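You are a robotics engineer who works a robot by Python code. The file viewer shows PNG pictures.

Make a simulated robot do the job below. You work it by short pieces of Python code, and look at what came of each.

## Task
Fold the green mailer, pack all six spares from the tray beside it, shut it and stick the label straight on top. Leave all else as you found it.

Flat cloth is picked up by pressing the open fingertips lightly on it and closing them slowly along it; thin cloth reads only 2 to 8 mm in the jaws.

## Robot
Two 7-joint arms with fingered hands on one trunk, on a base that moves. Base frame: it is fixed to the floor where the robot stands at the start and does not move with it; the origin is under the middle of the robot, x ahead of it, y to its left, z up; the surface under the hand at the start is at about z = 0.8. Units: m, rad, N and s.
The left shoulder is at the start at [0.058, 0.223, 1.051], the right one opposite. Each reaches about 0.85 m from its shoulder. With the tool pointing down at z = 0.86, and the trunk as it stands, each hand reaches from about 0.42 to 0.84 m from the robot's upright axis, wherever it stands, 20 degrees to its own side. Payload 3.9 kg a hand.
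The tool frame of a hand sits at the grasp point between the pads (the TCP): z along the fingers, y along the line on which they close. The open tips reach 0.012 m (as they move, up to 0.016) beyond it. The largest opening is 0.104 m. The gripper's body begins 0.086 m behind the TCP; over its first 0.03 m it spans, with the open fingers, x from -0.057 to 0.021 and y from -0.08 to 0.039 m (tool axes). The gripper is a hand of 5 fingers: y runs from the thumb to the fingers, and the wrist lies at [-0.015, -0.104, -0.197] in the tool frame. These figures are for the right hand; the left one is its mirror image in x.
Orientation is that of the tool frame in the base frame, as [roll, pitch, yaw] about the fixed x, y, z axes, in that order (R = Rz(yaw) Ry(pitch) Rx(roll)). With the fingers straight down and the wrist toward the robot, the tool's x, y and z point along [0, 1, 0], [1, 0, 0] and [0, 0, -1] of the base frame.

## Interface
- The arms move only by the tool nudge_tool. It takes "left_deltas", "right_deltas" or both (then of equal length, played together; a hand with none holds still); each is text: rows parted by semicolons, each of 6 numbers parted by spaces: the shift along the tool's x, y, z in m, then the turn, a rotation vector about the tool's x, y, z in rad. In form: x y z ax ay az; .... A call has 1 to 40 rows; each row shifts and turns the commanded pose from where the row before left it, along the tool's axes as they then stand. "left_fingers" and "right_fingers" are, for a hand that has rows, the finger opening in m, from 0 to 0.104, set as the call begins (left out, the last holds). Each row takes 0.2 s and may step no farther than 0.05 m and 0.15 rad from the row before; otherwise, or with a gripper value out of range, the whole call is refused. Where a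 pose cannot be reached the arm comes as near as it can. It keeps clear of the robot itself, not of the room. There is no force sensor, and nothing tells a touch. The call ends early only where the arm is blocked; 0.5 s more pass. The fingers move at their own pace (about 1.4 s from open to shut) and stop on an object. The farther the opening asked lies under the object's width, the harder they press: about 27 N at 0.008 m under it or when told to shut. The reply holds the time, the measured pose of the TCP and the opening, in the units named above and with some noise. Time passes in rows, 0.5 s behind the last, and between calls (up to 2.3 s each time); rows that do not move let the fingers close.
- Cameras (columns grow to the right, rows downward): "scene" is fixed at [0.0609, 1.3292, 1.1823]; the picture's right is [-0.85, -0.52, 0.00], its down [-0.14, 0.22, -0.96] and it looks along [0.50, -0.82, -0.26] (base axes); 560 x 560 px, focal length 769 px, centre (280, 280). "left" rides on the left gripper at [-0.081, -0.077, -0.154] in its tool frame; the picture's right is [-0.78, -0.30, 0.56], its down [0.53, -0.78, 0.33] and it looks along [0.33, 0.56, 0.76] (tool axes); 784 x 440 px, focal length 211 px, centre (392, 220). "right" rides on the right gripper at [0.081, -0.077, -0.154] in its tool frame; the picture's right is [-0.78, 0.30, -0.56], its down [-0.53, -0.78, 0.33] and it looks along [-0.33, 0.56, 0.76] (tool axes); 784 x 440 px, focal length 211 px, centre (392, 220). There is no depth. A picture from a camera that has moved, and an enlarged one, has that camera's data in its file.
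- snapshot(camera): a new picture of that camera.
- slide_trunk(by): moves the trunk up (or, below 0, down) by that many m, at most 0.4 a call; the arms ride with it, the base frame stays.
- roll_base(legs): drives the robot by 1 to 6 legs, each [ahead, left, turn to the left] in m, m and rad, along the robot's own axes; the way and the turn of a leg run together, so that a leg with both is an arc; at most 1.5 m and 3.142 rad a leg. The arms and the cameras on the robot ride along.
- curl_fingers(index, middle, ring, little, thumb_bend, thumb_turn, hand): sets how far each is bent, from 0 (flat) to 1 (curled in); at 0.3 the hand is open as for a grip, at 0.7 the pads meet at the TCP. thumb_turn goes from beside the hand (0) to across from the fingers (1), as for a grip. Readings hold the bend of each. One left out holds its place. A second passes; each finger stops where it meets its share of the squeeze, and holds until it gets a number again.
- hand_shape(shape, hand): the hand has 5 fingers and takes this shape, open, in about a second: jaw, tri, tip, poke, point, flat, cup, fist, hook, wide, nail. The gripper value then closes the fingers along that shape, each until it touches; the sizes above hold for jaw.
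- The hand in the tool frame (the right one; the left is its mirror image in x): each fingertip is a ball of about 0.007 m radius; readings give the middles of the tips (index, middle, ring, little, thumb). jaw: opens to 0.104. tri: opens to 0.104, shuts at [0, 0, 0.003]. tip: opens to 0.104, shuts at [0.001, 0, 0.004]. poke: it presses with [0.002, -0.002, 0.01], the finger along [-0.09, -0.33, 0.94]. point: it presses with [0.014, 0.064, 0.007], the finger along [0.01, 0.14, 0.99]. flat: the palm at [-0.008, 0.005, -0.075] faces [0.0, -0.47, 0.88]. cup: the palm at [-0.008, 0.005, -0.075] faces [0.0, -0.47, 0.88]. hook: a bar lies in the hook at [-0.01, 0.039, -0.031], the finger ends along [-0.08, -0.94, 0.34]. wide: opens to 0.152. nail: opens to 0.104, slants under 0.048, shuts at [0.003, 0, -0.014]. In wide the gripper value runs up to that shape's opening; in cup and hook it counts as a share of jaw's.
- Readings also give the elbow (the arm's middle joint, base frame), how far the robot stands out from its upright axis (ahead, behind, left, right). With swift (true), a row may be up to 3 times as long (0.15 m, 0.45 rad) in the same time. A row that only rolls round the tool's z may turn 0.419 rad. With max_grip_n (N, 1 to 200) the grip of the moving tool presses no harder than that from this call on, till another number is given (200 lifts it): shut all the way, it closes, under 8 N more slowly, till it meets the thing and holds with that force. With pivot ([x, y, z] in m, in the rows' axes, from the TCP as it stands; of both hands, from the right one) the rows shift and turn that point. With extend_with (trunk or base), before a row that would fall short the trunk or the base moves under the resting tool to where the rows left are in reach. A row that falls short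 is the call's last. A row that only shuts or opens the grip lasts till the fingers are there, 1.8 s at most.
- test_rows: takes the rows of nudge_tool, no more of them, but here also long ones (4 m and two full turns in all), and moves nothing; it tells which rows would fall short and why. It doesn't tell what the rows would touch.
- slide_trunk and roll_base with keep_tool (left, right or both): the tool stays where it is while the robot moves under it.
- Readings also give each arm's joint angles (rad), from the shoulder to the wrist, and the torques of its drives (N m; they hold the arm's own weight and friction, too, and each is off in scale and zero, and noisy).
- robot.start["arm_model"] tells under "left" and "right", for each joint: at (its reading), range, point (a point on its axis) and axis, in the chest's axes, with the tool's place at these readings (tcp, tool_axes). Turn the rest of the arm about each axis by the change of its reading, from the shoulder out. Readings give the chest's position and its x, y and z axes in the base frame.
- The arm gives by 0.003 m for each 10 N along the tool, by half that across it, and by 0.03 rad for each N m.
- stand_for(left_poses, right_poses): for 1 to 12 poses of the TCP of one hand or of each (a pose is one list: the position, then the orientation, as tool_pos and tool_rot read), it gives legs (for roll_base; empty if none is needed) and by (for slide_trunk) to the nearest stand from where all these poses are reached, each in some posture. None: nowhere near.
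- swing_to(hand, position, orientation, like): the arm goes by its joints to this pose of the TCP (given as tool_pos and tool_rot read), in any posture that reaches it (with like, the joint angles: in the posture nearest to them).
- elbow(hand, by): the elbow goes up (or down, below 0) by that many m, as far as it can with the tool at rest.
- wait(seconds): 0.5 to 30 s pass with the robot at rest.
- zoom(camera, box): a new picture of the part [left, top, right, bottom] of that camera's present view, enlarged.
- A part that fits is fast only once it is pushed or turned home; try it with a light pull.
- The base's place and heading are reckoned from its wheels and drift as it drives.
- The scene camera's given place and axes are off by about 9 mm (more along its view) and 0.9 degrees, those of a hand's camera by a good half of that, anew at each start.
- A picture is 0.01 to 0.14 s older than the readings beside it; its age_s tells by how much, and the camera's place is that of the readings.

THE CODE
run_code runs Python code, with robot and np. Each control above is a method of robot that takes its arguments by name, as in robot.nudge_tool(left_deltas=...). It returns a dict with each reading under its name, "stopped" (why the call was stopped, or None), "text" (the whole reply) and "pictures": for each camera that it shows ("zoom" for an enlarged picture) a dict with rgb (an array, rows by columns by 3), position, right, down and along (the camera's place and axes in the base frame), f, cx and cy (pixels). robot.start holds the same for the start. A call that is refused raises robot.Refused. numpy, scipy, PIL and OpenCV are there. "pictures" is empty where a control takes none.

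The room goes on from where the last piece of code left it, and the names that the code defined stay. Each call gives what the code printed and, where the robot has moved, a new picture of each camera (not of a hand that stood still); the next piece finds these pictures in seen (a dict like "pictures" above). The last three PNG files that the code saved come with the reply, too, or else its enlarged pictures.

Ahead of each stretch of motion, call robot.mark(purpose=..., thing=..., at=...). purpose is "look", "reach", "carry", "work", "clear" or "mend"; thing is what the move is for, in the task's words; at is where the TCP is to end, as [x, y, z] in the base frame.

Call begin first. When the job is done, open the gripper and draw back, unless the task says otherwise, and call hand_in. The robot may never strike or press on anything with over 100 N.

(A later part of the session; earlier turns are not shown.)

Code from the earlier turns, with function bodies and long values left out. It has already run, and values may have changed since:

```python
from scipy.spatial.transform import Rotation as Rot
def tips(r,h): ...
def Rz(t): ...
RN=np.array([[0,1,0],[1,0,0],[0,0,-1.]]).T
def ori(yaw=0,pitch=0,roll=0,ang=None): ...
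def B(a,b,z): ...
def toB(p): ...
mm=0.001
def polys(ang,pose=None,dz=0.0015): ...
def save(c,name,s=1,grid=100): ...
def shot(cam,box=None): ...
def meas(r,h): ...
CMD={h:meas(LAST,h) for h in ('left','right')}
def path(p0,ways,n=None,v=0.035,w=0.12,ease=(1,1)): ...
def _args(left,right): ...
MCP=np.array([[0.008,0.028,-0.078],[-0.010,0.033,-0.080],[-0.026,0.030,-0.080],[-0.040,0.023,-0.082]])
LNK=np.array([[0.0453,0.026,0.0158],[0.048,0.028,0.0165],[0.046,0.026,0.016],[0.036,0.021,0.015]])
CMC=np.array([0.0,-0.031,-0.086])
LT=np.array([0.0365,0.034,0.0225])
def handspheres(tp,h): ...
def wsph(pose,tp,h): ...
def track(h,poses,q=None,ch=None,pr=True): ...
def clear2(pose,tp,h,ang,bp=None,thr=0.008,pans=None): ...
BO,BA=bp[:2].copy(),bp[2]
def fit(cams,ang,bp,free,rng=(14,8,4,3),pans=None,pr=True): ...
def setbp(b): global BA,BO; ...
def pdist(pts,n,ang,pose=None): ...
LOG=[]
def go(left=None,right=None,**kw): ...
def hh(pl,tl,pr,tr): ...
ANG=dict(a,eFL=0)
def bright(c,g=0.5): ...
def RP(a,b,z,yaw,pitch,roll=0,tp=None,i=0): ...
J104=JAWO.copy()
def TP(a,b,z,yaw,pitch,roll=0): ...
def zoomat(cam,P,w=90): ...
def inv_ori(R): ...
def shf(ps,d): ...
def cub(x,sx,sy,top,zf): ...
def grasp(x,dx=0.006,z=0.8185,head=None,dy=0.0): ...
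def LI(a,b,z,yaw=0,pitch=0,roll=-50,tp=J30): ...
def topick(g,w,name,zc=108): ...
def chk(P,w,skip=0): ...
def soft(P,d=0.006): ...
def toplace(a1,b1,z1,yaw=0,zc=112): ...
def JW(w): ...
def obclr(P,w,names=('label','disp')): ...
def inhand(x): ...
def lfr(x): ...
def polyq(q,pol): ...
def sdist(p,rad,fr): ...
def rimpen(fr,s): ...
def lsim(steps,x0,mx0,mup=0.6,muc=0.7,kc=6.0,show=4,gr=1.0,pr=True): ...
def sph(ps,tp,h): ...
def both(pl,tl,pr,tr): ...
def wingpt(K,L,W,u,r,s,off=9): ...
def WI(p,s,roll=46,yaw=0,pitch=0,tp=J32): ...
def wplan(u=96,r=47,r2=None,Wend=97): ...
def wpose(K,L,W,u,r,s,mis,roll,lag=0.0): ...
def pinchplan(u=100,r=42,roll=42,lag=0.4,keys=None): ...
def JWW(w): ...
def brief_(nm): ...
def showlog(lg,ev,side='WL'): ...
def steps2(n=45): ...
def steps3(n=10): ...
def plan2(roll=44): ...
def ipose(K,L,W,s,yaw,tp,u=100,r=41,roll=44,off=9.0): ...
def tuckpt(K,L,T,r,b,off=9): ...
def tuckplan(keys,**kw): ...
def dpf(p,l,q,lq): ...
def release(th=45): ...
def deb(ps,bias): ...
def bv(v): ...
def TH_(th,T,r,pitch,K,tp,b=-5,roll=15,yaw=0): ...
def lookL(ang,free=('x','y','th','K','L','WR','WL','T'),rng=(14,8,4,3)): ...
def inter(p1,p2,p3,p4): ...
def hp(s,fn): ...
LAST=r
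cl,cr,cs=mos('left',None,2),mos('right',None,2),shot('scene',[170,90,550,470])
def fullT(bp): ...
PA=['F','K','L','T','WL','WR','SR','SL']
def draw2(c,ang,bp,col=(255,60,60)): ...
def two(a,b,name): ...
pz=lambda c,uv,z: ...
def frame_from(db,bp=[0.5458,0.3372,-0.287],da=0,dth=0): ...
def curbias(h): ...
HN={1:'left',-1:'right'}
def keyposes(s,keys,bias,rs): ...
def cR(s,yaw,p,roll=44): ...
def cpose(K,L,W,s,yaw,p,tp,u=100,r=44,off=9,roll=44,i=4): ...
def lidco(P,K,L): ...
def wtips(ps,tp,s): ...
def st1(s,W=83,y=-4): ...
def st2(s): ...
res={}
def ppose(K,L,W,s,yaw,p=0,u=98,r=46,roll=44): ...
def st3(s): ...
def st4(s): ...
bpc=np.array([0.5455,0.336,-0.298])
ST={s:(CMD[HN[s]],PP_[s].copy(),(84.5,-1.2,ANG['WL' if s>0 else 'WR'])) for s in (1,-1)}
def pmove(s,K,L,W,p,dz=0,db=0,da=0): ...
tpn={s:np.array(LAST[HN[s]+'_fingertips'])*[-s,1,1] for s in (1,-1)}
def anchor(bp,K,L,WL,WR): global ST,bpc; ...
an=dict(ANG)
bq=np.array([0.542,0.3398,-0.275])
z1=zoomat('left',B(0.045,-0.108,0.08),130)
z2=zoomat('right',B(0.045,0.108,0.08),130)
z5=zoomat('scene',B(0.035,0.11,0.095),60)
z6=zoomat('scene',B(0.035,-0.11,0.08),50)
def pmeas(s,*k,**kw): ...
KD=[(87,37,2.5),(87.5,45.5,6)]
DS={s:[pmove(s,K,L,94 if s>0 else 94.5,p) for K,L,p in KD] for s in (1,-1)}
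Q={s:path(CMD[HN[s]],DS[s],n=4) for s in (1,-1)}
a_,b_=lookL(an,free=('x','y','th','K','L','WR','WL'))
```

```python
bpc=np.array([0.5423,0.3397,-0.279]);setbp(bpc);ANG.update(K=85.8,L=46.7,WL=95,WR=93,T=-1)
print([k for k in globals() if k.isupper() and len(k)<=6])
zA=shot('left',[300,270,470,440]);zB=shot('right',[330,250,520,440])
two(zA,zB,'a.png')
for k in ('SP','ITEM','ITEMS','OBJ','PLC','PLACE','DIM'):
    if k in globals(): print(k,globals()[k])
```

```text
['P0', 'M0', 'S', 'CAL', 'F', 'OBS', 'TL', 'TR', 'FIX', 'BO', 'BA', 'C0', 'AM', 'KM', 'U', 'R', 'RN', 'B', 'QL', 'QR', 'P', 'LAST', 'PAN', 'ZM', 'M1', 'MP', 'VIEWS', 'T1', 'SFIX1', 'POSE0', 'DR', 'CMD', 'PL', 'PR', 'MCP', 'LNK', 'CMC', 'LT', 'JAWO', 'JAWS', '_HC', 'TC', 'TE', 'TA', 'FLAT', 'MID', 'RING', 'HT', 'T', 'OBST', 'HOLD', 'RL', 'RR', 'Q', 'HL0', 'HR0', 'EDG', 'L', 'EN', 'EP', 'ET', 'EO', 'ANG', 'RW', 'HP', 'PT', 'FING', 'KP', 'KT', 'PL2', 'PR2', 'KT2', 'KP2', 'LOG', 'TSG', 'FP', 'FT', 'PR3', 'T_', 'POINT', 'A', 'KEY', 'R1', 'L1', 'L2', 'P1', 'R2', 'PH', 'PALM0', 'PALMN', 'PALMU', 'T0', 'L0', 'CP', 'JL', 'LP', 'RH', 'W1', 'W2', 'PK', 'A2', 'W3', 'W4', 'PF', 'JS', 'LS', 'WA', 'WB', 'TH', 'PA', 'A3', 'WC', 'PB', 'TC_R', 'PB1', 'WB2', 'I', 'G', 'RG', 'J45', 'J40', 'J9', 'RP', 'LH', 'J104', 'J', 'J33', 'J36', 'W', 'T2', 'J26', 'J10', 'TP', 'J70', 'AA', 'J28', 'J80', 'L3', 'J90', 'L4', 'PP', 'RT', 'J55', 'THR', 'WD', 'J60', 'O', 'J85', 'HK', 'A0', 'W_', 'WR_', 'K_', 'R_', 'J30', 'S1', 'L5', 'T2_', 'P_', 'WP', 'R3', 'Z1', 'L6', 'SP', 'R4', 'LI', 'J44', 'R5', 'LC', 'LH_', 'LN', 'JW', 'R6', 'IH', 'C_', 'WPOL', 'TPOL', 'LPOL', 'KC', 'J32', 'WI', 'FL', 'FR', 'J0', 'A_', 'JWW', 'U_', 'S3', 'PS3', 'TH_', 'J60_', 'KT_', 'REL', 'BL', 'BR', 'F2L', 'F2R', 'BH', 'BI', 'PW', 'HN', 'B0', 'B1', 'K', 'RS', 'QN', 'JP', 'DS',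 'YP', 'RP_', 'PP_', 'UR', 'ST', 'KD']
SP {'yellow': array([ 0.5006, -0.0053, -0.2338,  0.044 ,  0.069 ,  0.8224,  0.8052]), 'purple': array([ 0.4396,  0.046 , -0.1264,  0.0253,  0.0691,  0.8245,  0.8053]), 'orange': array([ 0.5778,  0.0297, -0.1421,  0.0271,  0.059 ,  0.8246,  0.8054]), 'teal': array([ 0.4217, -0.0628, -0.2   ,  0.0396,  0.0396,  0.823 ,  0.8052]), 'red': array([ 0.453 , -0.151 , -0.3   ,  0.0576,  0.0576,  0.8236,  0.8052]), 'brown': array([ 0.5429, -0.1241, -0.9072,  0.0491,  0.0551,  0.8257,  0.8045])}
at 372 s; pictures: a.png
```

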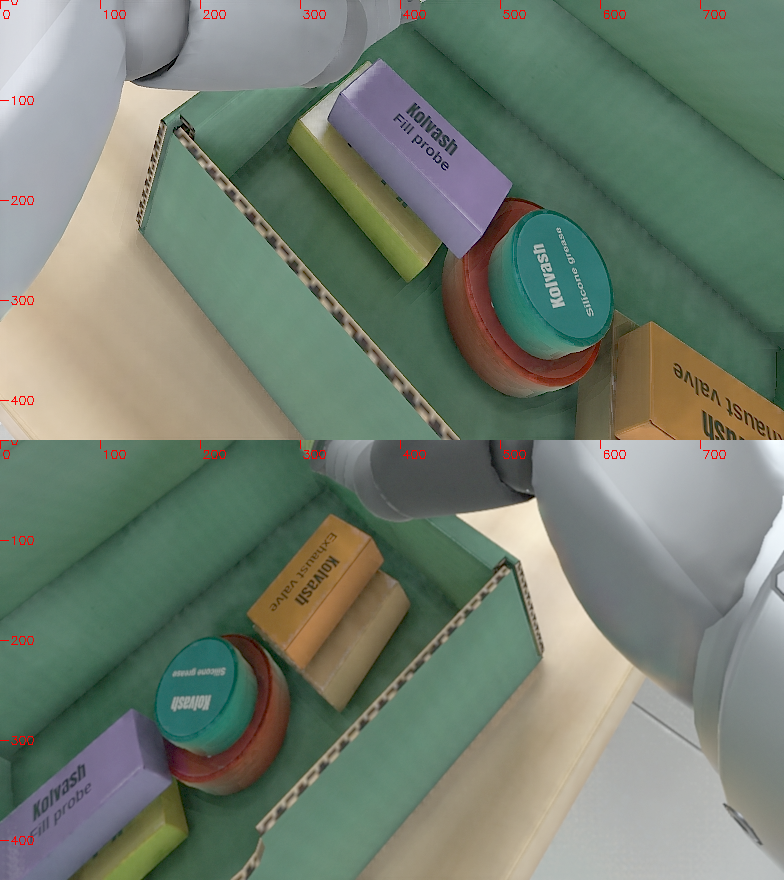

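```python
print('purple',[pz(zA,p,39.5) for p in ((380,61),(340,92),(512,182),(473,241))])
print('yellow',[pz(zA,p,20.3) for p in ((298,121),(366,63),(417,262))], 'bottom',[pz(zA,p,3) for p in ((289,143),(409,282))])
print('orange',[pz(zB,p,43.5) for p in ((331,76),(372,106),(248,168),(288,210))])
print('brown',[pz(zB,p,24.2) for p in ((400,145),(328,249))],'bottom',[pz(zB,p,3) for p in ((410,166),(339,272))])
print('wall corners',pz(zA,(180,125),73),pz(zB,(510,123),73),'notch',pz(zB,(258,389),73))
```

```text
purple [array([12.9, 94.4, 39.5]), array([-11.1,  97.1,  39.5]), array([12.1, 25.7, 39.5]), array([-17.7,  28.6,  39.5])]
yellow [array([-20.5, 104. ,  20.3]), array([ 22.3, 101.3,  20.3]), array([-26.4,  38.4,  20.3])] bottom [array([-20.1, 103.2,   3. ]), array([-24.5,  35. ,   3. ])]
orange [array([ 16.4, -91.1,  43.5]), array([-13.3, -94.4,  43.5]), array([  8.2, -34.6,  43.5]), array([-22.1, -39.4,  43.5])]
brown [array([-24.7, -93.9,  24.2]), array([-35. , -42.6,  24.2])] bottom [array([-23.1, -93.6,   3. ]), array([-33.8, -39.5,   3. ])]
wall corners [-75.5 116.   73. ] [ -77.2 -116.3   73. ] notch [-76.5 -10.8  73. ]
at 372 s; pictures: none, as the robot has not moved
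```

```python
an=dict(ANG);Pf=polys(an,bpc,0.0015)['F'];print(np.round(toB(Pf)*1000,1).tolist())
def geo(x):
    K,L,T=x;H=np.array([76.3+70.7*np.cos(K),1.5+70.7*np.sin(K)]);f=K+L
    eu=np.array([np.cos(f),np.sin(f)]);C=H+149.5*eu;g=f+T;et=np.array([np.cos(g),np.sin(g)]);no=np.array([np.sin(g),-np.cos(g)])
    return H,eu,C,et,no,np.array([np.sin(f),-np.cos(f)])
def cr2(a,b): return a[0]*b[1]-a[1]*b[0]
def sim2(TH,FI=None,ty=(250,250,250),mup=0.8,muc=0.6,x0=(85.8,46.7,0),mx0=(92,47,0),wf=30,soft=0.0,it=260,WZ=73.0):
    x=np.radians(np.array(x0,float));mx=np.radians(np.array(mx0,float));fr=np.zeros(3);anch={};log=[];O=np.array([76.3,1.5]);prev=TH[0];pf=None if FI is None else FI[0]
    ty=np.array(ty,float)
    for k,th_ in enumerate(TH):
        for j in range(it):
            t=min(1,(j+1)/(it*0.7));P=prev+(th_-prev)*t
            H,eu,C,et,no,nl=geo(x);Q=np.zeros(3);info={};Kd=np.zeros((3,3))
            def push(key,pt,n,tg,pen,s,mu,kk,lvl):
                if pen<=0: anch.pop(key,None);return
                N=kk*pen;a=anch.setdefault(key,s);ft=kk*(s-a)
                if abs(ft)>mu*N: ft=np.sign(ft)*mu*N;anch[key]=s-ft/kk
                Fv=N*n+ft*tg;piv=[O,H,C]
                Jn=np.array([cr2(pt-piv[i],n) if i<=lvl else 0 for i in range(3)]);Jt=np.array([cr2(pt-piv[i],tg) if i<=lvl else 0 for i in range(3)])
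                Q[:]+=N*Jn+ft*Jt;Kd[:]+=kk*(np.outer(Jn,Jn)+np.outer(Jt,Jt));info[key]=(round(s),round(N,1),round(ft/N,2))
            s=(P-C)@et;d=(P-C)@no
            if -3<s<66 and d>-3: push('th',C+s*et+1.5*no,-no,et,9-d,s,mup,1.7,2)
            if FI is not None:
                Pf_=pf+(FI[k]-pf)*t;s=(Pf_-H)@eu;d=(Pf_-H)@nl
                if 0<s<150: push('fi',H+s*eu,-nl,eu,8.5-d,s,mup,1.7,1)
            A=np.array([-77.0,WZ-1.5]);s=(A-C)@et;d=(A-C)@no
            if 0<s<65 and abs(d)<3: push('anv' if d<0 else 'in',A,-np.sign(d)*no,et,3-abs(d),s,muc,15,2)
            E=C+63.5*et
            if E[1]<A[1] and abs(E[0]-A[0])<3: push('tip',E,np.array([np.sign(E[0]-A[0]),0]),np.array([0,1.]),3-abs(E[0]-A[0]),-E[1],muc,15,2)
            if C[1]<72.2: Q[0]+=15*(72.2-C[1])*cr2(C-O,[0,1]);Q[1]+=15*(72.2-C[1])*cr2(C-H,[0,1]);Jn=np.array([cr2(C-O,[0,1]),cr2(C-H,[0,1]),0]);Kd+=15*np.outer(Jn,Jn)
            el=np.maximum(np.radians(5),0.5*mx);mx=np.where(x>np.maximum(mx,np.radians(5)),x,mx);rest=np.maximum(mx-el,0)
            tl=ty*(1-soft*np.clip(mx/1.57,0,1));Q-=tl*np.clip((x-rest)/el,-1,1);Kd+=np.diag(tl/el)
            Q[0]+=2e5*(max(0,np.radians(84.2)-x[0])-max(0,x[0]-np.radians(90.3)));Kd[0,0]+=2e5*(x[0]<np.radians(84.3) or x[0]>np.radians(90.2))
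            Q[1]-=fr[1]-30*abs(np.cos(x[0]+x[1]));Q[0]-=fr[0];Q[2]-=fr[2];Kd+=np.eye(3)*6000
            dx=np.clip(0.7*np.linalg.solve(Kd,Q),-0.002,0.002);x=x+dx;fm=0.1*tl+[0,wf,0];fr=np.clip(fr+4000*dx,-fm,fm)
        prev=th_;pf=None if FI is None else FI[k]
        H,eu,C,et,no,nl=geo(x);log.append((np.degrees(x).round(1),round(180-np.degrees(x[0]+x[1]),1),(C+65*et).round(1),info))
    return log
def thp(K,th,T,r,off=9):
    H,eu,C,et,no,nl=geo(np.radians([K,180-K-th,T]));return C+r*et+off*no
def dense(W,step=3):
    o=[np.array(W[0],float)]
    for a,b in zip(W,W[1:]):
        n=int(np.ceil(np.linalg.norm(np.array(b)-a)/step));o+=[np.array(a)+(np.array(b)-a)*(i+1)/n for i in range(n)]
    return o
AW=[thp(85.8,47.5,0,55),thp(85,32,1,55,8),thp(84.5,16,1,55,8),thp(84.5,1,2,55,8),thp(85,1.5,25,54,7),thp(86,2.5,50,53,7),thp(87,4,72,52,7),thp(85,13,84,51,8),thp(84.2,22,90,50,8),thp(84.2,29,98,50,8),thp(84.2,29,111,49,7),thp(84.2,21,108,46,7)]
print(np.round(AW,1).tolist())
D_=dense(AW)
import time as _t;t0=_t.time()
for kw in (dict(mup=0.8),dict(mup=0.45)):
    lg=sim2(D_,it=60,**kw);print(kw)
    for i in list(range(40,len(lg),6))+[len(lg)-1]: print(i,D_[i].round(),*lg[i])
print(_t.time()-t0)
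```

```text
[[-74.8, -115.5, 1.2], [-74.8, 115.5, 1.2], [-76.0, 115.5, 72.2], [-76.0, 11.0, 72.2], [-75.9, 9.5, 66.7], [-75.9, 5.5, 62.7], [-75.8, -0.0, 61.2], [-75.9, -5.5, 62.7], [-75.9, -9.5, 66.7], [-76.0, -11.0, 72.2], [-76.0, -115.5, 72.2]]
[[-50.0, 228.9], [-87.3, 186.3], [-111.7, 135.0], [-121.5, 81.5], [-119.3, 60.7], [-109.1, 44.2], [-95.1, 36.9], [-87.4, 59.9], [-81.3, 84.5], [-72.7, 100.5], [-61.1, 96.8], [-65.5, 79.8]]
{'mup': 0.8}
40 [-113.  129.] [90.3 75.   0.9] 14.7 [-131.8  125.7] {'th': (47, np.float64(1.4), np.float64(-0.36))}
46 [-116.  113.] [89.6 80.7  0.9] 9.7 [-134.8  107.2] {'th': (47, np.float64(1.4), np.float64(-0.78))}
52 [-119.   96.] [89.7 85.6  0.9] 4.7 [-137.2   88.6] {'th': (47, np.float64(1.4), np.float64(-0.56))}
58 [-121.   79.] [90.3 88.8  3.4] 0.8 [-138.5   71.4] {'th': (47, np.float64(4.6), np.float64(-0.11)), 'anv': (4, np.float64(4.1), np.float64(0.38))}
64 [-119.   61.] [90.4 88.3 25. ] 1.3 [-133.2   49.3] {'th': (48, np.float64(7.1), np.float64(0.0)), 'anv': (5, np.float64(10.3), np.float64(0.6))}
70 [-111.   47.] [90.6 87.7 45.7] 1.7 [-120.7   31.5] {'th': (47, np.float64(8.9), np.float64(-0.07)), 'anv': (6, np.float64(21.4), np.float64(0.56))}
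76 [-97.  38.] [90.9 87.2 63.6] 1.9 [-105.1   19.9] {'th': (45, np.float64(12.0), np.float64(-0.34)), 'anv': (6, np.float64(41.4), np.float64(0.43))}
82 [-91.  50.] [84.  89.8 68.8] 6.2 [-94.9  30.1] {'th': (46, np.float64(6.1), np.float64(-0.54))}
88 [-86.  65.] [84.  89.6 67.9] 6.4 [-95.9  31.5] {'th': (30, np.float64(2.5), np.float64(-0.79)), 'in': (21, np.float64(7.1), np.float64(-0.33))}
94 [-82.  82.] [84.  89.7 66.9] 6.3 [-96.8  31.7] {'in': (21, np.float64(10.5), np.float64(-0.46))}
100 [-75.  96.] [84.  89.7 66.9] 6.3 [-96.8  31.7] {'in': (21, np.float64(10.5), np.float64(-0.46))}
106 [-63.  98.] [84.  89.7 66.9] 6.3 [-96.8  31.7] {'in': (21, np.float64(10.5), np.float64(-0.46))}
112 [-65.  83.] [84.1 93.  49.9] 2.9 [-110.1   31.8] {'in': (13, np.float64(2.5), np.float64(-0.4))}
113 [-66.  80.] [84.1 94.5 43. ] 1.4 [-114.5   32.4] {'th': (-3, np.float64(10.6), np.float64(-0.0))}
{'mup': 0.45}
40 [-113.  129.] [90.3 75.   0.9] 14.7 [-131.8  125.7] {'th': (47, np.float64(1.4), np.float64(-0.39))}
46 [-116.  113.] [90.1 80.3  0.9] 9.7 [-135.4  107.3] {'th': (46, np.float64(1.4), np.float64(-0.45))}
52 [-119.   96.] [90.2 85.1  0.9] 4.7 [-137.8   88.7] {'th': (47, np.float64(1.4), np.float64(-0.24))}
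58 [-121.   79.] [90.3 88.8  3.4] 0.8 [-138.5   71.4] {'th': (47, np.float64(4.5), np.float64(0.01)), 'anv': (4, np.float64(4.1), np.float64(0.38))}
64 [-119.   61.] [90.4 88.3 24.9] 1.2 [-133.3   49.4] {'th': (48, np.float64(7.1), np.float64(0.07)), 'anv': (5, np.float64(10.6), np.float64(0.6))}
70 [-111.   47.] [90.6 87.7 45.6] 1.7 [-120.8   31.5] {'th': (47, np.float64(8.9), np.float64(-0.03)), 'anv': (6, np.float64(22.1), np.float64(0.56))}
76 [-97.  38.] [90.9 87.2 63.5] 1.8 [-105.1   19.8] {'th': (45, np.float64(12.0), np.float64(-0.31)), 'anv': (6, np.float64(42.0), np.float64(0.42))}
82 [-91.  50.] [84.1 93.7 59.9] 2.2 [-100.6   22.6] {'th': (37, np.float64(4.7), np.float64(-0.45))}
88 [-86.  65.] [84.1 94.2 47.4] 1.7 [-111.3   29.7] {'th': (22, np.float64(3.7), np.float64(-0.45))}
94 [-82.  82.] [84.1 93.8 41.7] 2.0 [-115.9   35.6] {'in': (12, np.float64(3.5), np.float64(-0.53))}
100 [-75.  96.] [84.1 93.8 41.7] 2.0 [-115.9   35.6] {'in': (12, np.float64(3.5), np.float64(-0.53))}
106 [-63.  98.] [84.1 93.8 41.7] 2.0 [-115.9   35.6] {'in': (12, np.float64(3.5), np.float64(-0.53))}
112 [-65.  83.] [84.1 93.8 41.7] 2.0 [-115.9   35.6] {'in': (12, np.float64(3.5), np.float64(-0.53))}
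113 [-66.  80.] [84.1 94.5 37.8] 1.3 [-118.2   36.7] {'th': (-3, np.float64(10.0), np.float64(0.02))}
2.6439154148101807
at 372 s; pictures: none, as the robot has not moved
```

```python
print(MCP,LNK,CMC,LT)
for w in (0.03,0.06,0.08,0.104):
    s_,l=handspheres(JWW(w),'right')
    print(w,{n:np.round(s_[l==n][[0,-1],:4]*1000).astype(int).tolist() for n in ('thumb1','thumb2','thumb3','index1','index2','index3')})
print({q.get('right_shape') for q in LOG},{q.get('left_shape') for q in LOG})
for q in LOG:
    if q.get('right_shape')=='wide': print(q['right_fingertips'],q['right_bend']);break
```

```text
[[ 0.008  0.028 -0.078]
 [-0.01   0.036 -0.083]
 [-0.026  0.031 -0.081]
 [-0.04   0.023 -0.082]] [[0.0453 0.026  0.0158]
 [0.05   0.03   0.017 ]
 [0.047  0.028  0.016 ]
 [0.036  0.021  0.015 ]] [ 0.    -0.031 -0.086] [0.0365 0.034  0.0225]
0.03 {'thumb1': [[0, -31, -86, 16], [0, -40, -51, 13]], 'thumb2': [[0, -40, -51, 11], [0, -34, -17, 10]], 'thumb3': [[0, -34, -17, 9], [0, -23, 3, 8]], 'index1': [[8, 28, -78, 10], [7, 39, -34, 10]], 'index2': [[7, 39, -34, 9], [6, 31, -9, 8]], 'index3': [[6, 31, -9, 8], [6, 22, 4, 8]]}
0.06 {'thumb1': [[0, -31, -86, 16], [0, -46, -53, 13]], 'thumb2': [[0, -46, -53, 11], [0, -45, -19, 10]], 'thumb3': [[0, -45, -19, 9], [0, -38, 2, 8]], 'index1': [[8, 28, -78, 10], [7, 46, -37, 10]], 'index2': [[7, 46, -37, 9], [6, 43, -11, 8]], 'index3': [[6, 43, -11, 8], [6, 36, 3, 8]]}
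0.08 {'thumb1': [[0, -31, -86, 16], [0, -48, -54, 13]], 'thumb2': [[0, -48, -54, 11], [0, -52, -20, 10]], 'thumb3': [[0, -52, -20, 9], [0, -47, 2, 8]], 'index1': [[8, 28, -78, 10], [7, 49, -38, 10]], 'index2': [[7, 49, -38, 9], [6, 50, -12, 8]], 'index3': [[6, 50, -12, 8], [6, 46, 3, 8]]}
0.104 {'thumb1': [[0, -31, -86, 16], [0, -47, -53, 13]], 'thumb2': [[0, -47, -53, 11], [0, -56, -21, 10]], 'thumb3': [[0, -56, -21, 9], [1, -59, 2, 8]], 'index1': [[8, 28, -78, 10], [7, 49, -38, 10]], 'index2': [[7, 49, -38, 9], [6, 56, -13, 8]], 'index3': [[6, 56, -13, 8], [6, 58, 3, 8]]}
{'jaw', 'point', 'fingers', 'flat'} {'jaw', 'fingers'}
at 372 s; pictures: none, as the robot has not moved
```

```python
import math
def segseg(p,q,a,b):
    best=None
    for (x,u,v,sw) in ((p,a,b,0),(q,a,b,0),(a,p,q,1),(b,p,q,1)):
        dx,dy=v[0]-u[0],v[1]-u[1];t=((x[0]-u[0])*dx+(x[1]-u[1])*dy)/(dx*dx+dy*dy);t=min(1,max(0,t));y=(u[0]+t*dx,u[1]+t*dy)
        d=math.hypot(x[0]-y[0],x[1]-y[1])
        if best is None or d<best[0]: best=(d,y,x) if sw else (d,x,y)
    return best   # distance, point on pq, point on ab
def sim3(PTS,ty=(250,250,250),mup=0.8,muc=0.6,x0=(85.8,46.7,0),mx0=(92,47,0),wf=30,soft=0.0,it=40,lean=7,kth=1.7,notch=True):
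    """PTS rows: thumb a,z,pitch,finger distance"""
    R_=math.radians;x=np.radians(np.array(x0,float));mx=np.radians(np.array(mx0,float));fr=np.zeros(3);FT={};log=[];ty=np.array(ty,float);prev=np.array(PTS[0],float);dx=np.zeros(3);last=prev.copy();dfl=np.zeros(2);ddf=np.zeros(2)
    for row in PTS:
        row=np.array(row,float)
        for j in range(it):
            cur=prev+(row-prev)*min(1,(j+1)/(it*0.75));dP=cur[:2]-last[:2]+ddf
            pc=R_(cur[2]);Fg=cur[:2]+cur[3]*np.array([math.cos(pc),math.sin(pc)]);pl=R_(last[2]);dF=Fg-(last[:2]+last[3]*np.array([math.cos(pl),math.sin(pl)]));last=cur
            P=cur[:2]+dfl
            H,eu,C,et,no,nl=geo(x);piv=((76.3,1.5),H,C);Q=np.zeros(5);Kd=np.zeros((5,5));info={};act=set()
            def con(key,pt,n,pen,mu,kk,lvl,dB,th=False,s=0):
                if pen<=0: return
                act.add(key);tg=(-n[1],n[0])
                Jn=np.array([((pt[0]-piv[i][0])*n[1]-(pt[1]-piv[i][1])*n[0]) if i<=lvl else 0 for i in range(3)]+([-n[0],-n[1]] if th else [0,0]))
                Jt=np.array([((pt[0]-piv[i][0])*tg[1]-(pt[1]-piv[i][1])*tg[0]) if i<=lvl else 0 for i in range(3)]+([-tg[0],-tg[1]] if th else [0,0]))
                N=kk*pen;ft=FT.get(key,0)-kk*(Jt[:3]@dx-(dB[0]*tg[0]+dB[1]*tg[1]));ft=max(-mu*N,min(mu*N,ft));FT[key]=ft
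                Q[:]+=N*Jn+ft*Jt;Kd[:]+=kk*(np.outer(Jn,Jn)+np.outer(Jt,Jt));info[key]=(round(s),round(N,1),round(ft/N,2))
            E=C+63.5*et;a1=R_(cur[2]-lean);J2=P+23*np.array([-math.sin(a1),math.cos(a1)]);a2=R_(cur[2]-lean-9);J1=J2+33*np.array([-math.sin(a2),math.cos(a2)])
            cs_=[(segseg(C,E,P,J2),7.6),(segseg(C,E,J2,J1),7.6)];(d,p,q),rr=min(cs_,key=lambda c:c[0][0])
            if d>1e-6: con('th',p,((p[0]-q[0])/d,(p[1]-q[1])/d),rr+1.5-d,mup,15,2,dP,True,math.hypot(p[0]-C[0],p[1]-C[1])+math.hypot(q[0]-P[0],q[1]-P[1]))
            d,p,q=segseg(H,C,Fg,Fg+[0,1]);con('fi',p,((p[0]-q[0])/d,(p[1]-q[1])/d),8.7-d,mup,3,1,dF,False,math.hypot(p[0]-H[0],p[1]-H[1]))
            d,p,q=segseg(C,E,(-76.0,70.7),(-75.0,1.5))
            if d>1e-6: con('wall',p,((p[0]-q[0])/d,(p[1]-q[1])/d),3-d,muc,40,2,(0,0),False,math.hypot(p[0]-C[0],p[1]-C[1]))
            con('bot',C,(0,1),72.2-C[1],0,15,1,(0,0))
            for k in list(FT):
                if k not in act: del FT[k]
            el=np.maximum(R_(5),0.5*mx);mx=np.where(x>np.maximum(mx,R_(5)),x,mx);rest=np.maximum(mx-el,0)
            tl=ty*(1-soft*np.clip(mx/1.57,0,1));Q[:3]-=tl*np.clip((x-rest)/el,-1,1)+fr;Q[3:]-=kth*dfl;Kd+=np.diag(np.r_[tl/el+5000,kth+1,kth+1])
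            Q[0]+=2e5*(max(0,R_(84.2)-x[0])-max(0,x[0]-R_(90.3)));Kd[0,0]+=2e5*(x[0]<R_(84.3) or x[0]>R_(90.2));Q[1]+=30*abs(eu[0])
            st=0.8*np.linalg.solve(Kd,Q);m=max(1,np.abs(st[:3]).max()/0.003,np.abs(st[3:]).max()/0.4);st/=m;dx=st[:3];ddf=st[3:];x=x+dx;dfl=dfl+ddf
            fm=0.1*tl+[0,wf,0];fr=np.clip(fr+4000*dx,-fm,fm)
        prev=row;H,eu,C,et,no,nl=geo(x);log.append((np.degrees(x).round(1),round(180-math.degrees(x[0]+x[1]),1),(C+65*et).round(1),info))
    return log
def dense4(W,step=2.0):
    W=np.array(W,float);o=[W[0]];ix=[0]
    for a,b in zip(W,W[1:]):
        n=int(np.ceil(max(np.linalg.norm((b-a)[:2]),abs(b[2]-a[2])*2,abs(b[3]-a[3]))/step));o+=[a+(b-a)*(i+1)/n for i in range(n)];ix.append(len(o)-1)
    return o,ix
def tipath(zl=33,al=-133,pt=27):
    return [(*thp(89,10,1,56,8),16,118),(*thp(90,1,2,56,7),19,118),(-128,56,22,118),(-130,43,pt-1,118),(al,zl,pt,118),(-122,38,pt,118),(-108,54,24,118),(-92,74,20,118),(-80,84,17,118),(-69,86,15,118)]
np.set_printoptions(suppress=True,legacy='1.25')
D_,ix=dense4(tipath())
for kw in (dict(mup=1.0),dict(mup=0.4),dict(mup=0.2)):
    lg=sim3(D_,x0=(89,81,1),mx0=(92,81,0),**kw);print(kw)
    for i in ix: print('  ',D_[i].round(),*lg[i])
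```

```text
{'mup': 1.0}
   [-124.  115.   16.  118.] [89.  81.1  1.1] 9.9 [-134.   107.9] {'th': (56, 1.1, 0.02)}
   [-129.   81.   19.  118.] [90.3 89.1  1.4] 0.6 [-138.6   72.8] {'th': (55, 1.8, -0.95), 'wall': (2, 0.6, -0.12)}
   [-128.   56.   22.  118.] [90.5 88.5 25.2] 1.0 [-133.   48.] {'th': (53, 5.9, -1.0), 'wall': (4, 10.5, 0.24)}
   [-130.   43.   26.  118.] [90.6 88.2 35.9] 1.2 [-127.4   38.3] {'th': (61, 5.7, -1.0), 'wall': (4, 16.4, 0.48)}
   [-133.   33.   27.  118.] [90.3 88.4 32.9] 1.3 [-128.9   41.7] {'th': (69, 1.2, -1.0), 'wall': (5, 2.1, 0.51)}
   [-122.   38.   27.  118.] [84.1 92.5 35.5] 3.4 [-120.7   46.1] {'th': (69, 5.6, -0.52), 'wall': (14, 1.4, 0.6)}
   [-108.   54.   24.  118.] [84.1 81.7 60.9] 14.3 [-105.9   61.4] {'th': (70, 5.6, -0.33), 'fi': (89, 0.3, 0.2)}
   [-92.  74.  20. 118.] [84.1 70.9 80.5] 25.1 [-88.6  81.7] {'th': (70, 4.6, -0.37)}
   [-80.  84.  17. 118.] [84.1 65.  92.1] 30.9 [-76.   91.7] {'th': (71, 4.3, -0.35)}
   [-69.  86.  15. 118.] [ 84.1  62.4 102.4] 33.5 [-64.4  93.7] {'th': (71, 4.2, -0.32)}
{'mup': 0.4}
   [-124.  115.   16.  118.] [89.  81.1  1.1] 9.9 [-134.   107.9] {'th': (56, 1.1, 0.02)}
   [-129.   81.   19.  118.] [90.3 89.1  1.4] 0.6 [-138.6   72.8] {'th': (55, 1.8, -0.4), 'wall': (2, 0.6, 0.06)}
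   [-128.   56.   22.  118.] [90.5 88.6 25.5] 1.0 [-132.9   47.8] {'th': (56, 5.6, -0.4), 'wall': (4, 9.3, 0.51)}
   [-130.   43.   26.  118.] [90.6 88.2 36.2] 1.2 [-127.1   38.2] {'th': (63, 5.3, -0.4), 'wall': (4, 13.8, 0.6)}
   [-133.   33.   27.  118.] [89.7 88.9 29.7] 1.4 [-130.   45.] {'th': (73, 1.0, -0.4), 'wall': (5, 0.6, 0.6)}
   [-122.   38.   27.  118.] [84.1 91.9 32.3] 4.0 [-122.8   51.6] {'th': (75, 5.7, -0.4)}
   [-108.   54.   24.  118.] [84.  81.1 57. ] 14.9 [-109.    66.5] {'th': (76, 7.7, -0.16), 'fi': (89, 3.2, 0.37)}
   [-92.  74.  20. 118.] [84.1 69.3 78.5] 26.6 [-90.2  87.8] {'th': (76, 4.7, -0.39)}
   [-80.  84.  17. 118.] [84.1 63.2 90.1] 32.7 [-77.2  97.9] {'th': (77, 4.4, -0.37)}
   [-69.  86.  15. 118.] [ 84.1  60.4 100.6] 35.6 [-65.4  99.8] {'th': (77, 4.2, -0.34)}
{'mup': 0.2}
   [-124.  115.   16.  118.] [89.  81.1  1.1] 9.9 [-134.   107.9] {'th': (56, 1.1, 0.02)}
   [-129.   81.   19.  118.] [90.3 89.1  1.4] 0.6 [-138.6   72.8] {'th': (55, 1.8, -0.2), 'wall': (2, 0.6, 0.07)}
   [-128.   56.   22.  118.] [90.4 88.6 25.6] 1.0 [-132.8   47.7] {'th': (56, 5.5, -0.2), 'wall': (4, 8.9, 0.59)}
   [-130.   43.   26.  118.] [90.5 88.2 36.4] 1.3 [-127.    38.2] {'th': (64, 5.1, -0.2), 'wall': (5, 11.8, 0.6)}
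   [-133.   33.   27.  118.] [88.3 88.3 26. ] 3.4 [-130.8   56. ] {'fi': (107, 1.8, -0.11)}
   [-122.   38.   27.  118.] [84.1 89.3 23.4] 6.6 [-127.2   70.1] {'th': (96, 4.5, -0.2), 'fi': (102, 1.8, 0.18)}
   [-108.   54.   24.  118.] [83.9 80.  42.4] 16.1 [-118.1   84.5] {'th': (96, 15.0, 0.02), 'fi': (89, 9.0, 0.19)}
   [-92.  74.  20. 118.] [84.  67.  71.2] 28.9 [-95.3 100.5] {'th': (92, 8.8, 0.16), 'fi': (77, 8.5, 0.2)}
   [-80.  84.  17. 118.] [84.1 59.7 85. ] 36.3 [-79.7 111.4] {'th': (92, 5.7, -0.02), 'fi': (69, 3.4, 0.19)}
   [-69.  86.  15. 118.] [84.  55.8 96.4] 40.2 [-66.7 114.2] {'th': (93, 4.4, -0.2)}
at 372 s; pictures: none, as the robot has not moved
```

```python
def tipath(zl=34,al=-131,pt=27):
    return [(*thp(89,10,1,56,8),16,118),(*thp(90,1,2,56,7),19,118),(-128,56,23,118),(-129,43,pt,118),(al+1,zl,pt+1,118),(-122,36,pt+1,118),(-108,50,26,118),(-92,70,23,118),(-80,79,22,118),(-68,80,22,118),
            (-68,80,22,72),(-68,80,14,72),(-71,81,9,72),(-87,82,3,72),(-92,82,-3,72)]
D_,ix=dense4(tipath())
for kw in (dict(mup=1.0),dict(mup=0.4)):
    lg=sim3(D_,x0=(89,81,1),mx0=(92,81,0),**kw);print(kw)
    for i in ix[3:]: print('  ',D_[i].round(),*lg[i])
for off in ((3,0),(-3,0),(0,3),(0,-3)):
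  for kw in (dict(mup=1.0,lean=0),dict(mup=0.5,ty=(300,300,300),soft=0.6),dict(mup=0.7,ty=(200,120,250),lean=14)):
    lg=sim3([d+[*off,0,0] for d in D_],x0=(89,81,1),mx0=(92,81,0),it=24,**kw)
    print(off,kw,[(lg[ix[k]][1],lg[ix[k]][0][2],lg[ix[k]][2].tolist()) for k in (5,9,-1)],'maxF',max(v[1] for q in lg for k,v in q[3].items() if k in('th','fi')))
```

```text
{'mup': 1.0}
   [-129.   43.   27.  118.] [90.6 88.2 36.3] 1.2 [-127.1   37.9] {'th': (60, 5.8, -1.0), 'wall': (4, 16.9, 0.47)}
   [-130.   34.   28.  118.] [90.6 88.  41.2] 1.4 [-123.8   34.1] {'th': (64, 3.5, -1.0), 'wall': (5, 17.3, 0.6)}
   [-122.   36.   28.  118.] [89.5 88.2 46.7] 2.3 [-118.8   32.7] {'th': (64, 6.8, 0.26), 'wall': (8, 5.3, 0.6)}
   [-108.   50.   26.  118.] [84.1 86.  61.9] 10.0 [-103.7   46.5] {'th': (64, 5.3, 0.27)}
   [-92.  70.  23. 118.] [84.1 75.5 82.5] 20.4 [-87.   66.6] {'th': (64, 4.6, 0.19)}
   [-80.  79.  22. 118.] [84.1 70.4 94.5] 25.5 [-74.7  75.6] {'th': (63, 4.4, 0.15)}
   [-68.  80.  22. 118.] [ 84.1  68.7 105.7] 27.2 [-62.3  76.5] {'th': (63, 4.4, 0.08)}
   [-68.  80.  22.  72.] [ 90.5  68.3 112.7] 21.2 [-62.   61.4] {'th': (50, 5.5, 1.0), 'fi': (84, 12.5, -1.0)}
   [-68.  80.  14.  72.] [ 88.7  74.4 110. ] 16.8 [-61.7  50.5] {'th': (41, 11.3, 0.81), 'fi': (80, 19.7, -0.03)}
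   [-71.  81.   9.  72.] [ 84.1  75.9 100. ] 20.0 [-68.3  59. ] {'th': (43, 3.9, -0.36), 'fi': (86, 0.9, 0.92)}
   [-87.  82.   3.  72.] [84.2 76.2 95.4] 19.7 [-73.3  59.2] {'wall': (64, 2.1, -0.52)}
   [-92.  82.  -3.  72.] [84.2 76.2 95.4] 19.7 [-73.3  59.2] {'wall': (64, 2.1, -0.52)}
{'mup': 0.4}
   [-129.   43.   27.  118.] [90.6 88.2 36.7] 1.3 [-126.8   37.8] {'th': (62, 5.5, -0.4), 'wall': (4, 14.4, 0.6)}
   [-130.   34.   28.  118.] [90.2 88.2 38.5] 1.6 [-125.4   37.2] {'th': (64, 3.4, -0.4), 'wall': (5, 3.4, 0.6)}
   [-122.   36.   28.  118.] [85.4 91.4 38.5] 3.3 [-120.3   43. ] {'th': (68, 5.5, -0.4), 'wall': (13, 3.1, 0.6)}
   [-108.   50.   26.  118.] [84.1 83.2 60.7] 12.8 [-105.7   56.6] {'th': (69, 5.3, -0.38)}
   [-92.  70.  23. 118.] [84.1 72.4 80.7] 23.5 [-88.7  76.8] {'th': (69, 4.5, -0.4)}
   [-80.  79.  22. 118.] [84.1 67.  92.3] 28.9 [-76.4  86.1] {'th': (69, 4.2, -0.4)}
   [-68.  80.  22. 118.] [ 84.1  64.7 103.4] 31.2 [-64.1  87.4] {'th': (70, 4.0, -0.4)}
   [-68.  80.  22.  72.] [ 87.9  72.8 109.5] 19.3 [-62.   56.6] {'th': (43, 4.8, 0.4), 'fi': (87, 7.1, -0.4)}
   [-68.  80.  14.  72.] [ 84.   82.6 101. ] 13.3 [-64.5  41.3] {'th': (28, 6.2, 0.4), 'fi': (85, 7.9, 0.4)}
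   [-71.  81.   9.  72.] [84.1 86.1 91.9] 9.8 [-72.7  32.9] {'th': (19, 6.3, 0.4), 'fi': (86, 8.4, 0.14), 'wall': (64, 0.4, 0.6)}
   [-87.  82.   3.  72.] [89.  86.7 93.6] 4.3 [-72.4  18.5] {'fi': (93, 6.6, -0.4), 'wall': (64, 3.0, 0.6)}
   [-92.  82.  -3.  72.] [90.3 87.4 93.1] 2.3 [-72.6  13.2] {'fi': (96, 19.5, -0.39), 'wall': (7, 16.2, 0.6)}
(3, 0) {'mup': 1.0, 'lean': 0} [(1.7, 48.5, [-118.4, 29.3]), (12.8, 76.5, [-90.8, 46.6]), (12.3, 63.1, [-103.6, 53.3])] maxF 26.7
(3, 0) {'mup': 0.5, 'ty': (300, 300, 300), 'soft': 0.6} [(2.0, 50.1, [-117.0, 29.1]), (1.2, 23.1, [-132.6, 51.1]), (1.0, 22.9, [-134.0, 50.4])] maxF 12.7
(3, 0) {'mup': 0.7, 'ty': (200, 120, 250), 'lean': 14} [(2.2, 49.6, [-117.1, 30.0]), (2.3, 24.0, [-126.1, 53.9]), (1.6, 20.4, [-129.8, 55.3])] maxF 15.9
(-3, 0) {'mup': 1.0, 'lean': 0} [(2.3, 36.7, [-123.9, 41.5]), (30.0, 101.1, [-67.0, 85.0]), (30.7, 80.7, [-86.8, 98.3])] maxF 24.9
(-3, 0) {'mup': 0.5, 'ty': (300, 300, 300), 'soft': 0.6} [(2.3, 34.9, [-124.4, 43.3]), (30.8, 102.2, [-65.6, 86.6]), (1.6, 92.5, [-72.4, 11.4])] maxF 16.3
(-3, 0) {'mup': 0.7, 'ty': (200, 120, 250), 'lean': 14} [(2.4, 35.1, [-123.9, 43.4]), (30.6, 101.5, [-66.3, 86.6]), (2.6, 93.6, [-72.5, 14.1])] maxF 21.7
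(0, 3) {'mup': 1.0, 'lean': 0} [(1.7, 44.8, [-121.1, 32.2]), (2.6, 26.6, [-125.1, 52.1]), (1.6, 23.2, [-130.0, 52.5])] maxF 7.3
(0, 3) {'mup': 0.5, 'ty': (300, 300, 300), 'soft': 0.6} [(2.0, 46.0, [-120.0, 32.1]), (1.5, 23.0, [-130.9, 52.2]), (1.4, 23.0, [-131.5, 51.8])] maxF 6.3
(0, 3) {'mup': 0.7, 'ty': (200, 120, 250), 'lean': 14} [(2.6, 43.8, [-119.8, 36.1]), (28.6, 105.6, [-62.3, 80.0]), (20.4, 95.5, [-73.3, 61.0])] maxF 25.2
(0, -3) {'mup': 1.0, 'lean': 0} [(2.5, 44.5, [-119.7, 35.2]), (28.2, 105.2, [-62.7, 79.2]), (2.1, 91.7, [-72.4, 12.6])] maxF 24.6
(0, -3) {'mup': 0.5, 'ty': (300, 300, 300), 'soft': 0.6} [(2.6, 41.6, [-120.9, 38.2]), (29.4, 105.7, [-62.1, 82.0]), (0.8, 91.8, [-72.4, 9.2])] maxF 20.9
(0, -3) {'mup': 0.7, 'ty': (200, 120, 250), 'lean': 14} [(2.6, 41.8, [-120.7, 37.8]), (29.1, 105.0, [-62.9, 81.5]), (21.0, 95.5, [-73.4, 62.7])] maxF 25.3
at 372 s; pictures: none, as the robot has not moved
```

```python
J104_=JWW(0.104);print(J104_.round(4).tolist(),np.round(J104,4).tolist() if 'J104' in globals() else '')
m=meas(LAST,'right');print(inv_ori(m[1]),inv_ori(CMD['right'][1]))
y0,p0,r0=inv_ori(m[1])
def RTH(a,z,pitch,b=0,yaw=0,roll=0): return RP(a,b,z,yaw,pitch,roll,tp=J104_,i=4)
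tq=thp(85.8,47.5,-1,54,13.5);print(tq)
WA_=[TP(-19,-104,116,y0,p0,r0),TP(-27,-128,130,-32,14,52),TP(-20,-152,172,-18,10,40),RTH(-58,236,8,b=-135,yaw=-8,roll=26),RTH(-50,254,10,b=-75,yaw=-3,roll=12),RTH(-45,246,12,b=-14,roll=2),RTH(*tq,12)]
PRa=[WA_[0],WA_[0]]+path(WA_[0],WA_[1:],v=0.042,w=0.135)
an=dict(ANG);an.update(WR=88);tpn[1]=np.array(LAST['left_fingertips'])*[-1,1,1]
for i,q in enumerate(PRa):
    w=min(0.104,0.012+0.015*(i+1))
    print(i,np.round(toB(q[0])*1000),clear2(q,JWW(w),'right',an,bp=bpc,thr=0.012),clear2(q,J104_,'right',an,bp=bpc,thr=0.008),hh(meas(LAST,'left'),tpn[1],q,J104_))
ALL=PRa+path(PRa[-1],[RTH(*thp(88,25,1,55,10),14),RTH(-129,81,19),RTH(-131,30,28),RTH(-68,80,22)],v=0.045)
r=robot.test_rows(**_args(None,ALL));print(r['text'][:300]);track('right',PRa);track('right',ALL)
```

```text
[[0.0059, 0.0578, 0.0029], [-0.0113, 0.0586, 0.0041], [-0.0281, 0.0594, 0.0002], [-0.0428, 0.0568, -0.0192], [0.0005, -0.0593, 0.0016]] [[0.0059, 0.0578, 0.0029], [-0.0113, 0.0586, 0.0041], [-0.0281, 0.0594, 0.0002], [-0.0428, 0.0568, -0.0192], [0.0005, -0.0593, 0.0016]]
[-39.  22.  61.] [-39.  20.  61.]
[-45.1934 231.6221]
0 [ -19. -104.  116.] ['WR:index3- -6.9'] [] camera-camera 103
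1 [ -19. -104.  116.] ['L:index3+ 10.7', 'WR:index3- -2.4'] [] camera-camera 103
2 [ -23. -111.  118.] ['WR:index3- 8.4'] [] camera-camera 110
3 [ -27. -123.  126.] ['WR:thumb3+ 10.3'] [] camera-camera 125
4 [ -25. -135.  138.] [] [] camera-camera 143
5 [ -21. -148.  155.] [] [] camera-camera 163
6 [ -20. -152.  179.] [] [] camera-camera 177
7 [ -11. -149.  216.] [] [] camera-thumb3 186
8 [   0. -144.  246.] [] [] camera-thumb3 187
9 [   6. -117.  260.] [] [] camera-thumb3 169
10 [  8. -77. 266.] [] [] camera-thumb3 141
11 [ 12. -36. 263.] [] [] camera-thumb2 117
12 [ 13. -10. 257.] [] [] camera-thumb2 102
13 [ 12.  -0. 246.] ['T:thumb3- 4.2'] ['T:thumb3- 4.2'] camera-thumb2 97
every row is in reach
right fingertips at the last pose, as now bent (base frame): [[0.549, 0.341, 0.909], [0.54, 0.327, 0.907], [0.527, 0.314, 0.909], [0.523, 0.299, 0.92], [0.528, 0.342, 0.905]]
right ik err 0.0000 margin 0.32 q [ 1.7   0.32 -1.45  1.58  0.79 -1.6   1.41] elbow [0.29 0.09 1.17] wrist [0.41 0.36 1.22]
right ik err 0.0000 margin 0.26 q [ 1.41  0.33 -1.63  1.74  0.32 -1.59  1.68] elbow [0.28 0.08 1.08] wrist [0.36 0.38 1.05]
at 372 s; pictures: scene
```

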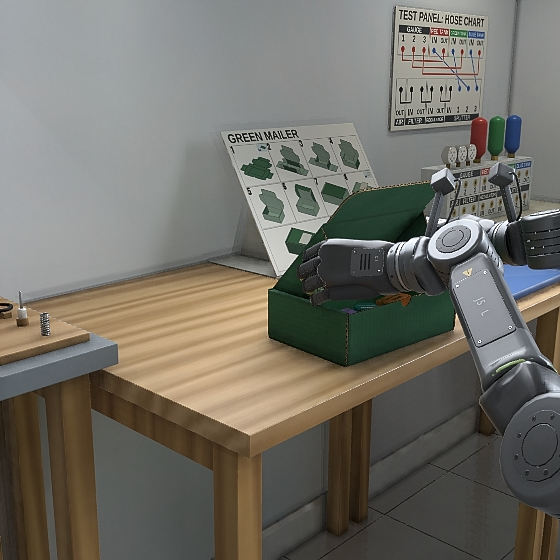

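```python
cl0=CMD['left'];PLa=[shf(cl0,Rz(BA)@np.array([-0.2,5,1.2])*mm),shf(cl0,Rz(BA)@np.array([-0.4,9,2.2])*mm)]
PRb=[deb(q,np.array([-1,-2,1])*min(1,i/4)) for i,q in enumerate(PRa)]
R_before=LOG[-1]
robot.mark(purpose='reach',thing='front flap of the green mailer lid',at=[float(x) for x in PRb[-1][0]])
r=go(PLa,PRb,right_fingers=0.104,max_grip_n=11)
an=dict(ANG);an.update(WL=90,WR=88)
a_,b_=lookL(an,free=('x','y','th','K','L','T'))
for cams,nm in (([cl],'L'),([cr],'R'),([cs],'S')):
    print(nm);res[nm]=fit(cams,a_,b_,['x','y','th','L'],rng=(8,4,3),pans=PA)
for h in ('left','right'): print(h,lidco(np.vstack([tips(LAST,h),meas(LAST,h)[0]]),a_['K'],a_['L']).tolist(),LAST[h+'_fingertips'])
```

```text
Traceback (most recent call last):
  File "code327", line 5, in <module>
    r=go(PLa,PRb,right_fingers=0.104,max_grip_n=11)
  File "code53", line 5, in go
    r=_go(left,right,**kw);LOG.append({k:v for k,v in r.items() if k not in('pictures','text')});return r
  File "code17", line 55, in go
    r=robot.nudge_tool(**_args(left,right),**kw);LAST=r
Refused: row 1 steps farther than a row can; nothing moved
at 372 s; pictures: scene
```

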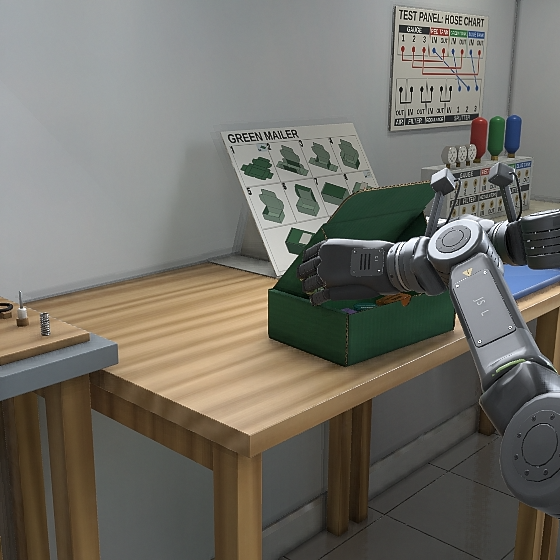

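```python
def inv_ori(R):
    M=RN.T@Rz(BA).T@R   # = Rz(-yaw) Rx(-pitch) Ry(roll)
    e=Rot.from_matrix(M).as_euler('ZXY',degrees=True);return np.array([-e[0],-e[1],e[2]])
e=inv_ori(m[1]);print(e,Rot.from_matrix(ori(*e).T@m[1]).magnitude(),Rot.from_matrix(ori(y0,p0,r0).T@m[1]).magnitude())
print(inv_ori(meas(LAST,'left')[1]))
```

```text
[-58.091   10.1511  63.0798] 1.9026715354429244e-16 0.38468830390518655
[ 57.8066  10.4895 -62.5212]
at 372 s; pictures: none, as the robot has not moved
```

```python
y0,p0,r0=inv_ori(m[1])
WA_=[TP(-19,-104,116,y0,p0,r0),TP(-27,-126,128,-44,9,55),TP(-22,-150,168,-25,8,41),RTH(-60,232,8,b=-135,yaw=-10,roll=26),RTH(-50,254,10,b=-75,yaw=-3,roll=12),RTH(-45,246,12,b=-14,roll=2),RTH(*tq,12)]
PRa=[WA_[0],WA_[0]]+path(WA_[0],WA_[1:],v=0.042,w=0.13)
an=dict(ANG);an.update(WR=88)
for i,q in enumerate(PRa):
    w=min(0.104,0.012+0.015*(i+1))
    print(i,np.round(toB(q[0])*1000),clear2(q,JWW(w),'right',an,bp=bpc,thr=0.012),clear2(q,J104_,'right',an,bp=bpc,thr=0.008),hh(meas(LAST,'left'),tpn[1],q,J104_))
PRb=[deb(q,np.array([-1,-2,1])*min(1,i/4)) for i,q in enumerate(PRa)]
def steps(h,P):
    P=[CMD[h]]+list(P);return round(max(np.linalg.norm(b[0]-a[0]) for a,b in zip(P,P[1:])),3),round(max(Rot.from_matrix(a[1].T@b[1]).magnitude() for a,b in zip(P,P[1:])),3)
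print(steps('right',PRb))
r=robot.test_rows(**_args(PLa,PRb));print(r['text'][:60])
```

```text
0 [ -19. -104.  116.] ['WR:index3- -0.1'] [] camera-camera 70
1 [ -19. -104.  116.] ['WR:index3- 6.2'] [] camera-camera 70
2 [ -22. -109.  118.] [] [] camera-camera 80
3 [ -26. -118.  122.] [] [] camera-camera 99
4 [ -27. -127.  129.] [] [] camera-camera 119
5 [ -25. -137.  139.] [] [] camera-camera 135
6 [ -23. -146.  152.] [] [] camera-camera 151
7 [ -22. -150.  168.] [] [] camera-camera 165
8 [ -18. -150.  193.] [] [] camera-camera 174
9 [ -10. -148.  223.] [] [] camera-thumb3 183
10 [  -1. -145.  244.] [] [] camera-thumb3 186
11 [   5. -117.  259.] [] [] camera-thumb3 167
12 [  8. -77. 266.] [] [] camera-thumb3 141
13 [ 12. -36. 263.] [] [] camera-thumb2 117
14 [ 13. -10. 257.] [] [] camera-thumb2 102
15 [ 12.  -0. 246.] ['T:thumb3- 4.2'] ['T:thumb3- 4.2'] camera-thumb2 97
(0.041, 0.122)
every row is in reach
left fingertips at the last pose, as n
at 372 s; pictures: scene
```

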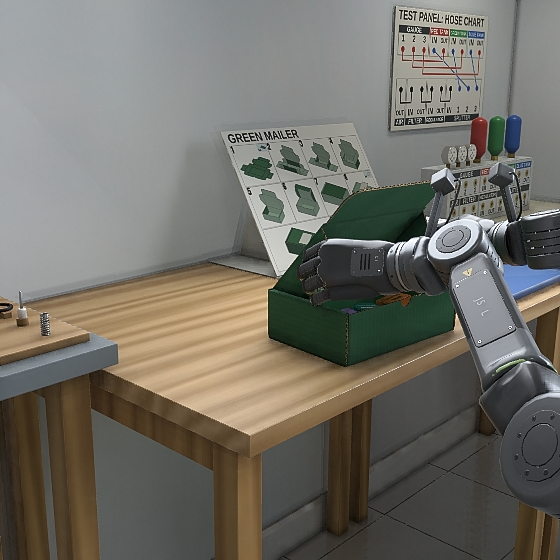

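```python
robot.mark(purpose='reach',thing='front flap of the green mailer lid',at=[float(x) for x in PRb[-1][0]])
r=go(PLa,PRb,right_fingers=0.104,max_grip_n=11)
an=dict(ANG);an.update(WL=90,WR=88)
a_,b_=lookL(an,free=('x','y','th','K','L','T'))
for cams,nm in (([cl],'L'),([cr],'R'),([cs],'S')):
    print(nm);res[nm]=fit(cams,a_,b_,['x','y','th','L'],rng=(8,4,3),pans=PA)
for h in ('left','right'): print(h,lidco(np.vstack([tips(LAST,h),meas(LAST,h)[0]]),a_['K'],a_['L']).tolist(),LAST[h+'_fingertips'])
```

```text
t 376.4 stopped None
left B [-16.1  96.3 113.4] err mm [ 1.  -2.2  4.9] rot [-0.008 -0.    -0.002] w 0.0085 q [ 0.52  0.33 -0.74  1.88 -0.36 -1.04  2.02] el [0.17 0.72 0.87]
   bend [0.62, 0.66, 0.69, 0.67, 0.72, 1.0] tipsB [[-1.8, 106.7, 119.6], [-10.3, 109.5, 104.8], [-18.3, 114.8, 91.9], [-31.4, 129.3, 84.8], [-15.6, 95.2, 114.1]]
right B [ 11.2   0.2 245.8] err mm [-2.3 -1.3  1.3] rot [-0.001  0.003  0.   ] w 0.1032 q [ 1.67  0.32 -1.41  1.6   0.76 -1.64  1.4 ] el [0.29 0.09 1.16]
   bend [0.33, 0.3, 0.3, 0.31, 0.3, 0.97] tipsB [[65.4, 5.7, 252.7], [69.2, -10.9, 254.9], [69.3, -28.3, 257.8], [62.3, -43.5, 274.7], [-46.0, -0.3, 231.6]]
EXTRA ["left joints allow a turn about the tool's z of: [5.76, -1.92]", "right joints allow a turn about the tool's z of: [1.745, -2.618]"]
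fit {'x': 0.5375, 'y': 0.3358, 'th': -0.2967, 'K': 85.3, 'L': 47.6, 'T': -1.0} n 707 inl 391 med 0.86
centre depth 116.3 lateral -352.2 turn vs table -5.1
L
fit {'x': 0.5363, 'y': 0.3356, 'th': -0.3059, 'L': 47.4} n 174 inl 146 med 0.48
R
fit {'x': 0.5391, 'y': 0.3355, 'th': -0.3034, 'L': 47.9} n 267 inl 149 med 0.76
S
fit {'x': 0.5376, 'y': 0.3344, 'th': -0.3021, 'L': 47.8} n 282 inl 169 med 0.56
left [[92.0, 106.7, -29.0], [87.0, 109.5, -45.3], [82.9, 114.8, -59.9], [86.6, 129.3, -74.3], [97.3, 95.2, -42.8], [97.2, 96.3, -43.7]] [[-0.0058, 0.0174, 0.0039], [0.0108, 0.0125, 0.0029], [0.0265, 0.0103, 0.0004], [0.0423, 0.0139, -0.0127], [-0.0012, -0.0005, 0.0006]]
right [[143.7, 5.7, 110.9], [142.8, -10.9, 115.1], [144.8, -28.3, 117.2], [162.0, -43.5, 123.5], [204.1, -0.3, 14.9], [175.6, 0.2, 66.4]] [[0.0055, 0.0545, 0.0046], [-0.0111, 0.0586, 0.0032], [-0.0285, 0.0594, 0.0003], [-0.0436, 0.056, -0.0177], [-0.0005, -0.0589, 0.0019]]
at 376 s; pictures: scene, right, a.png, b.png, c.png
```

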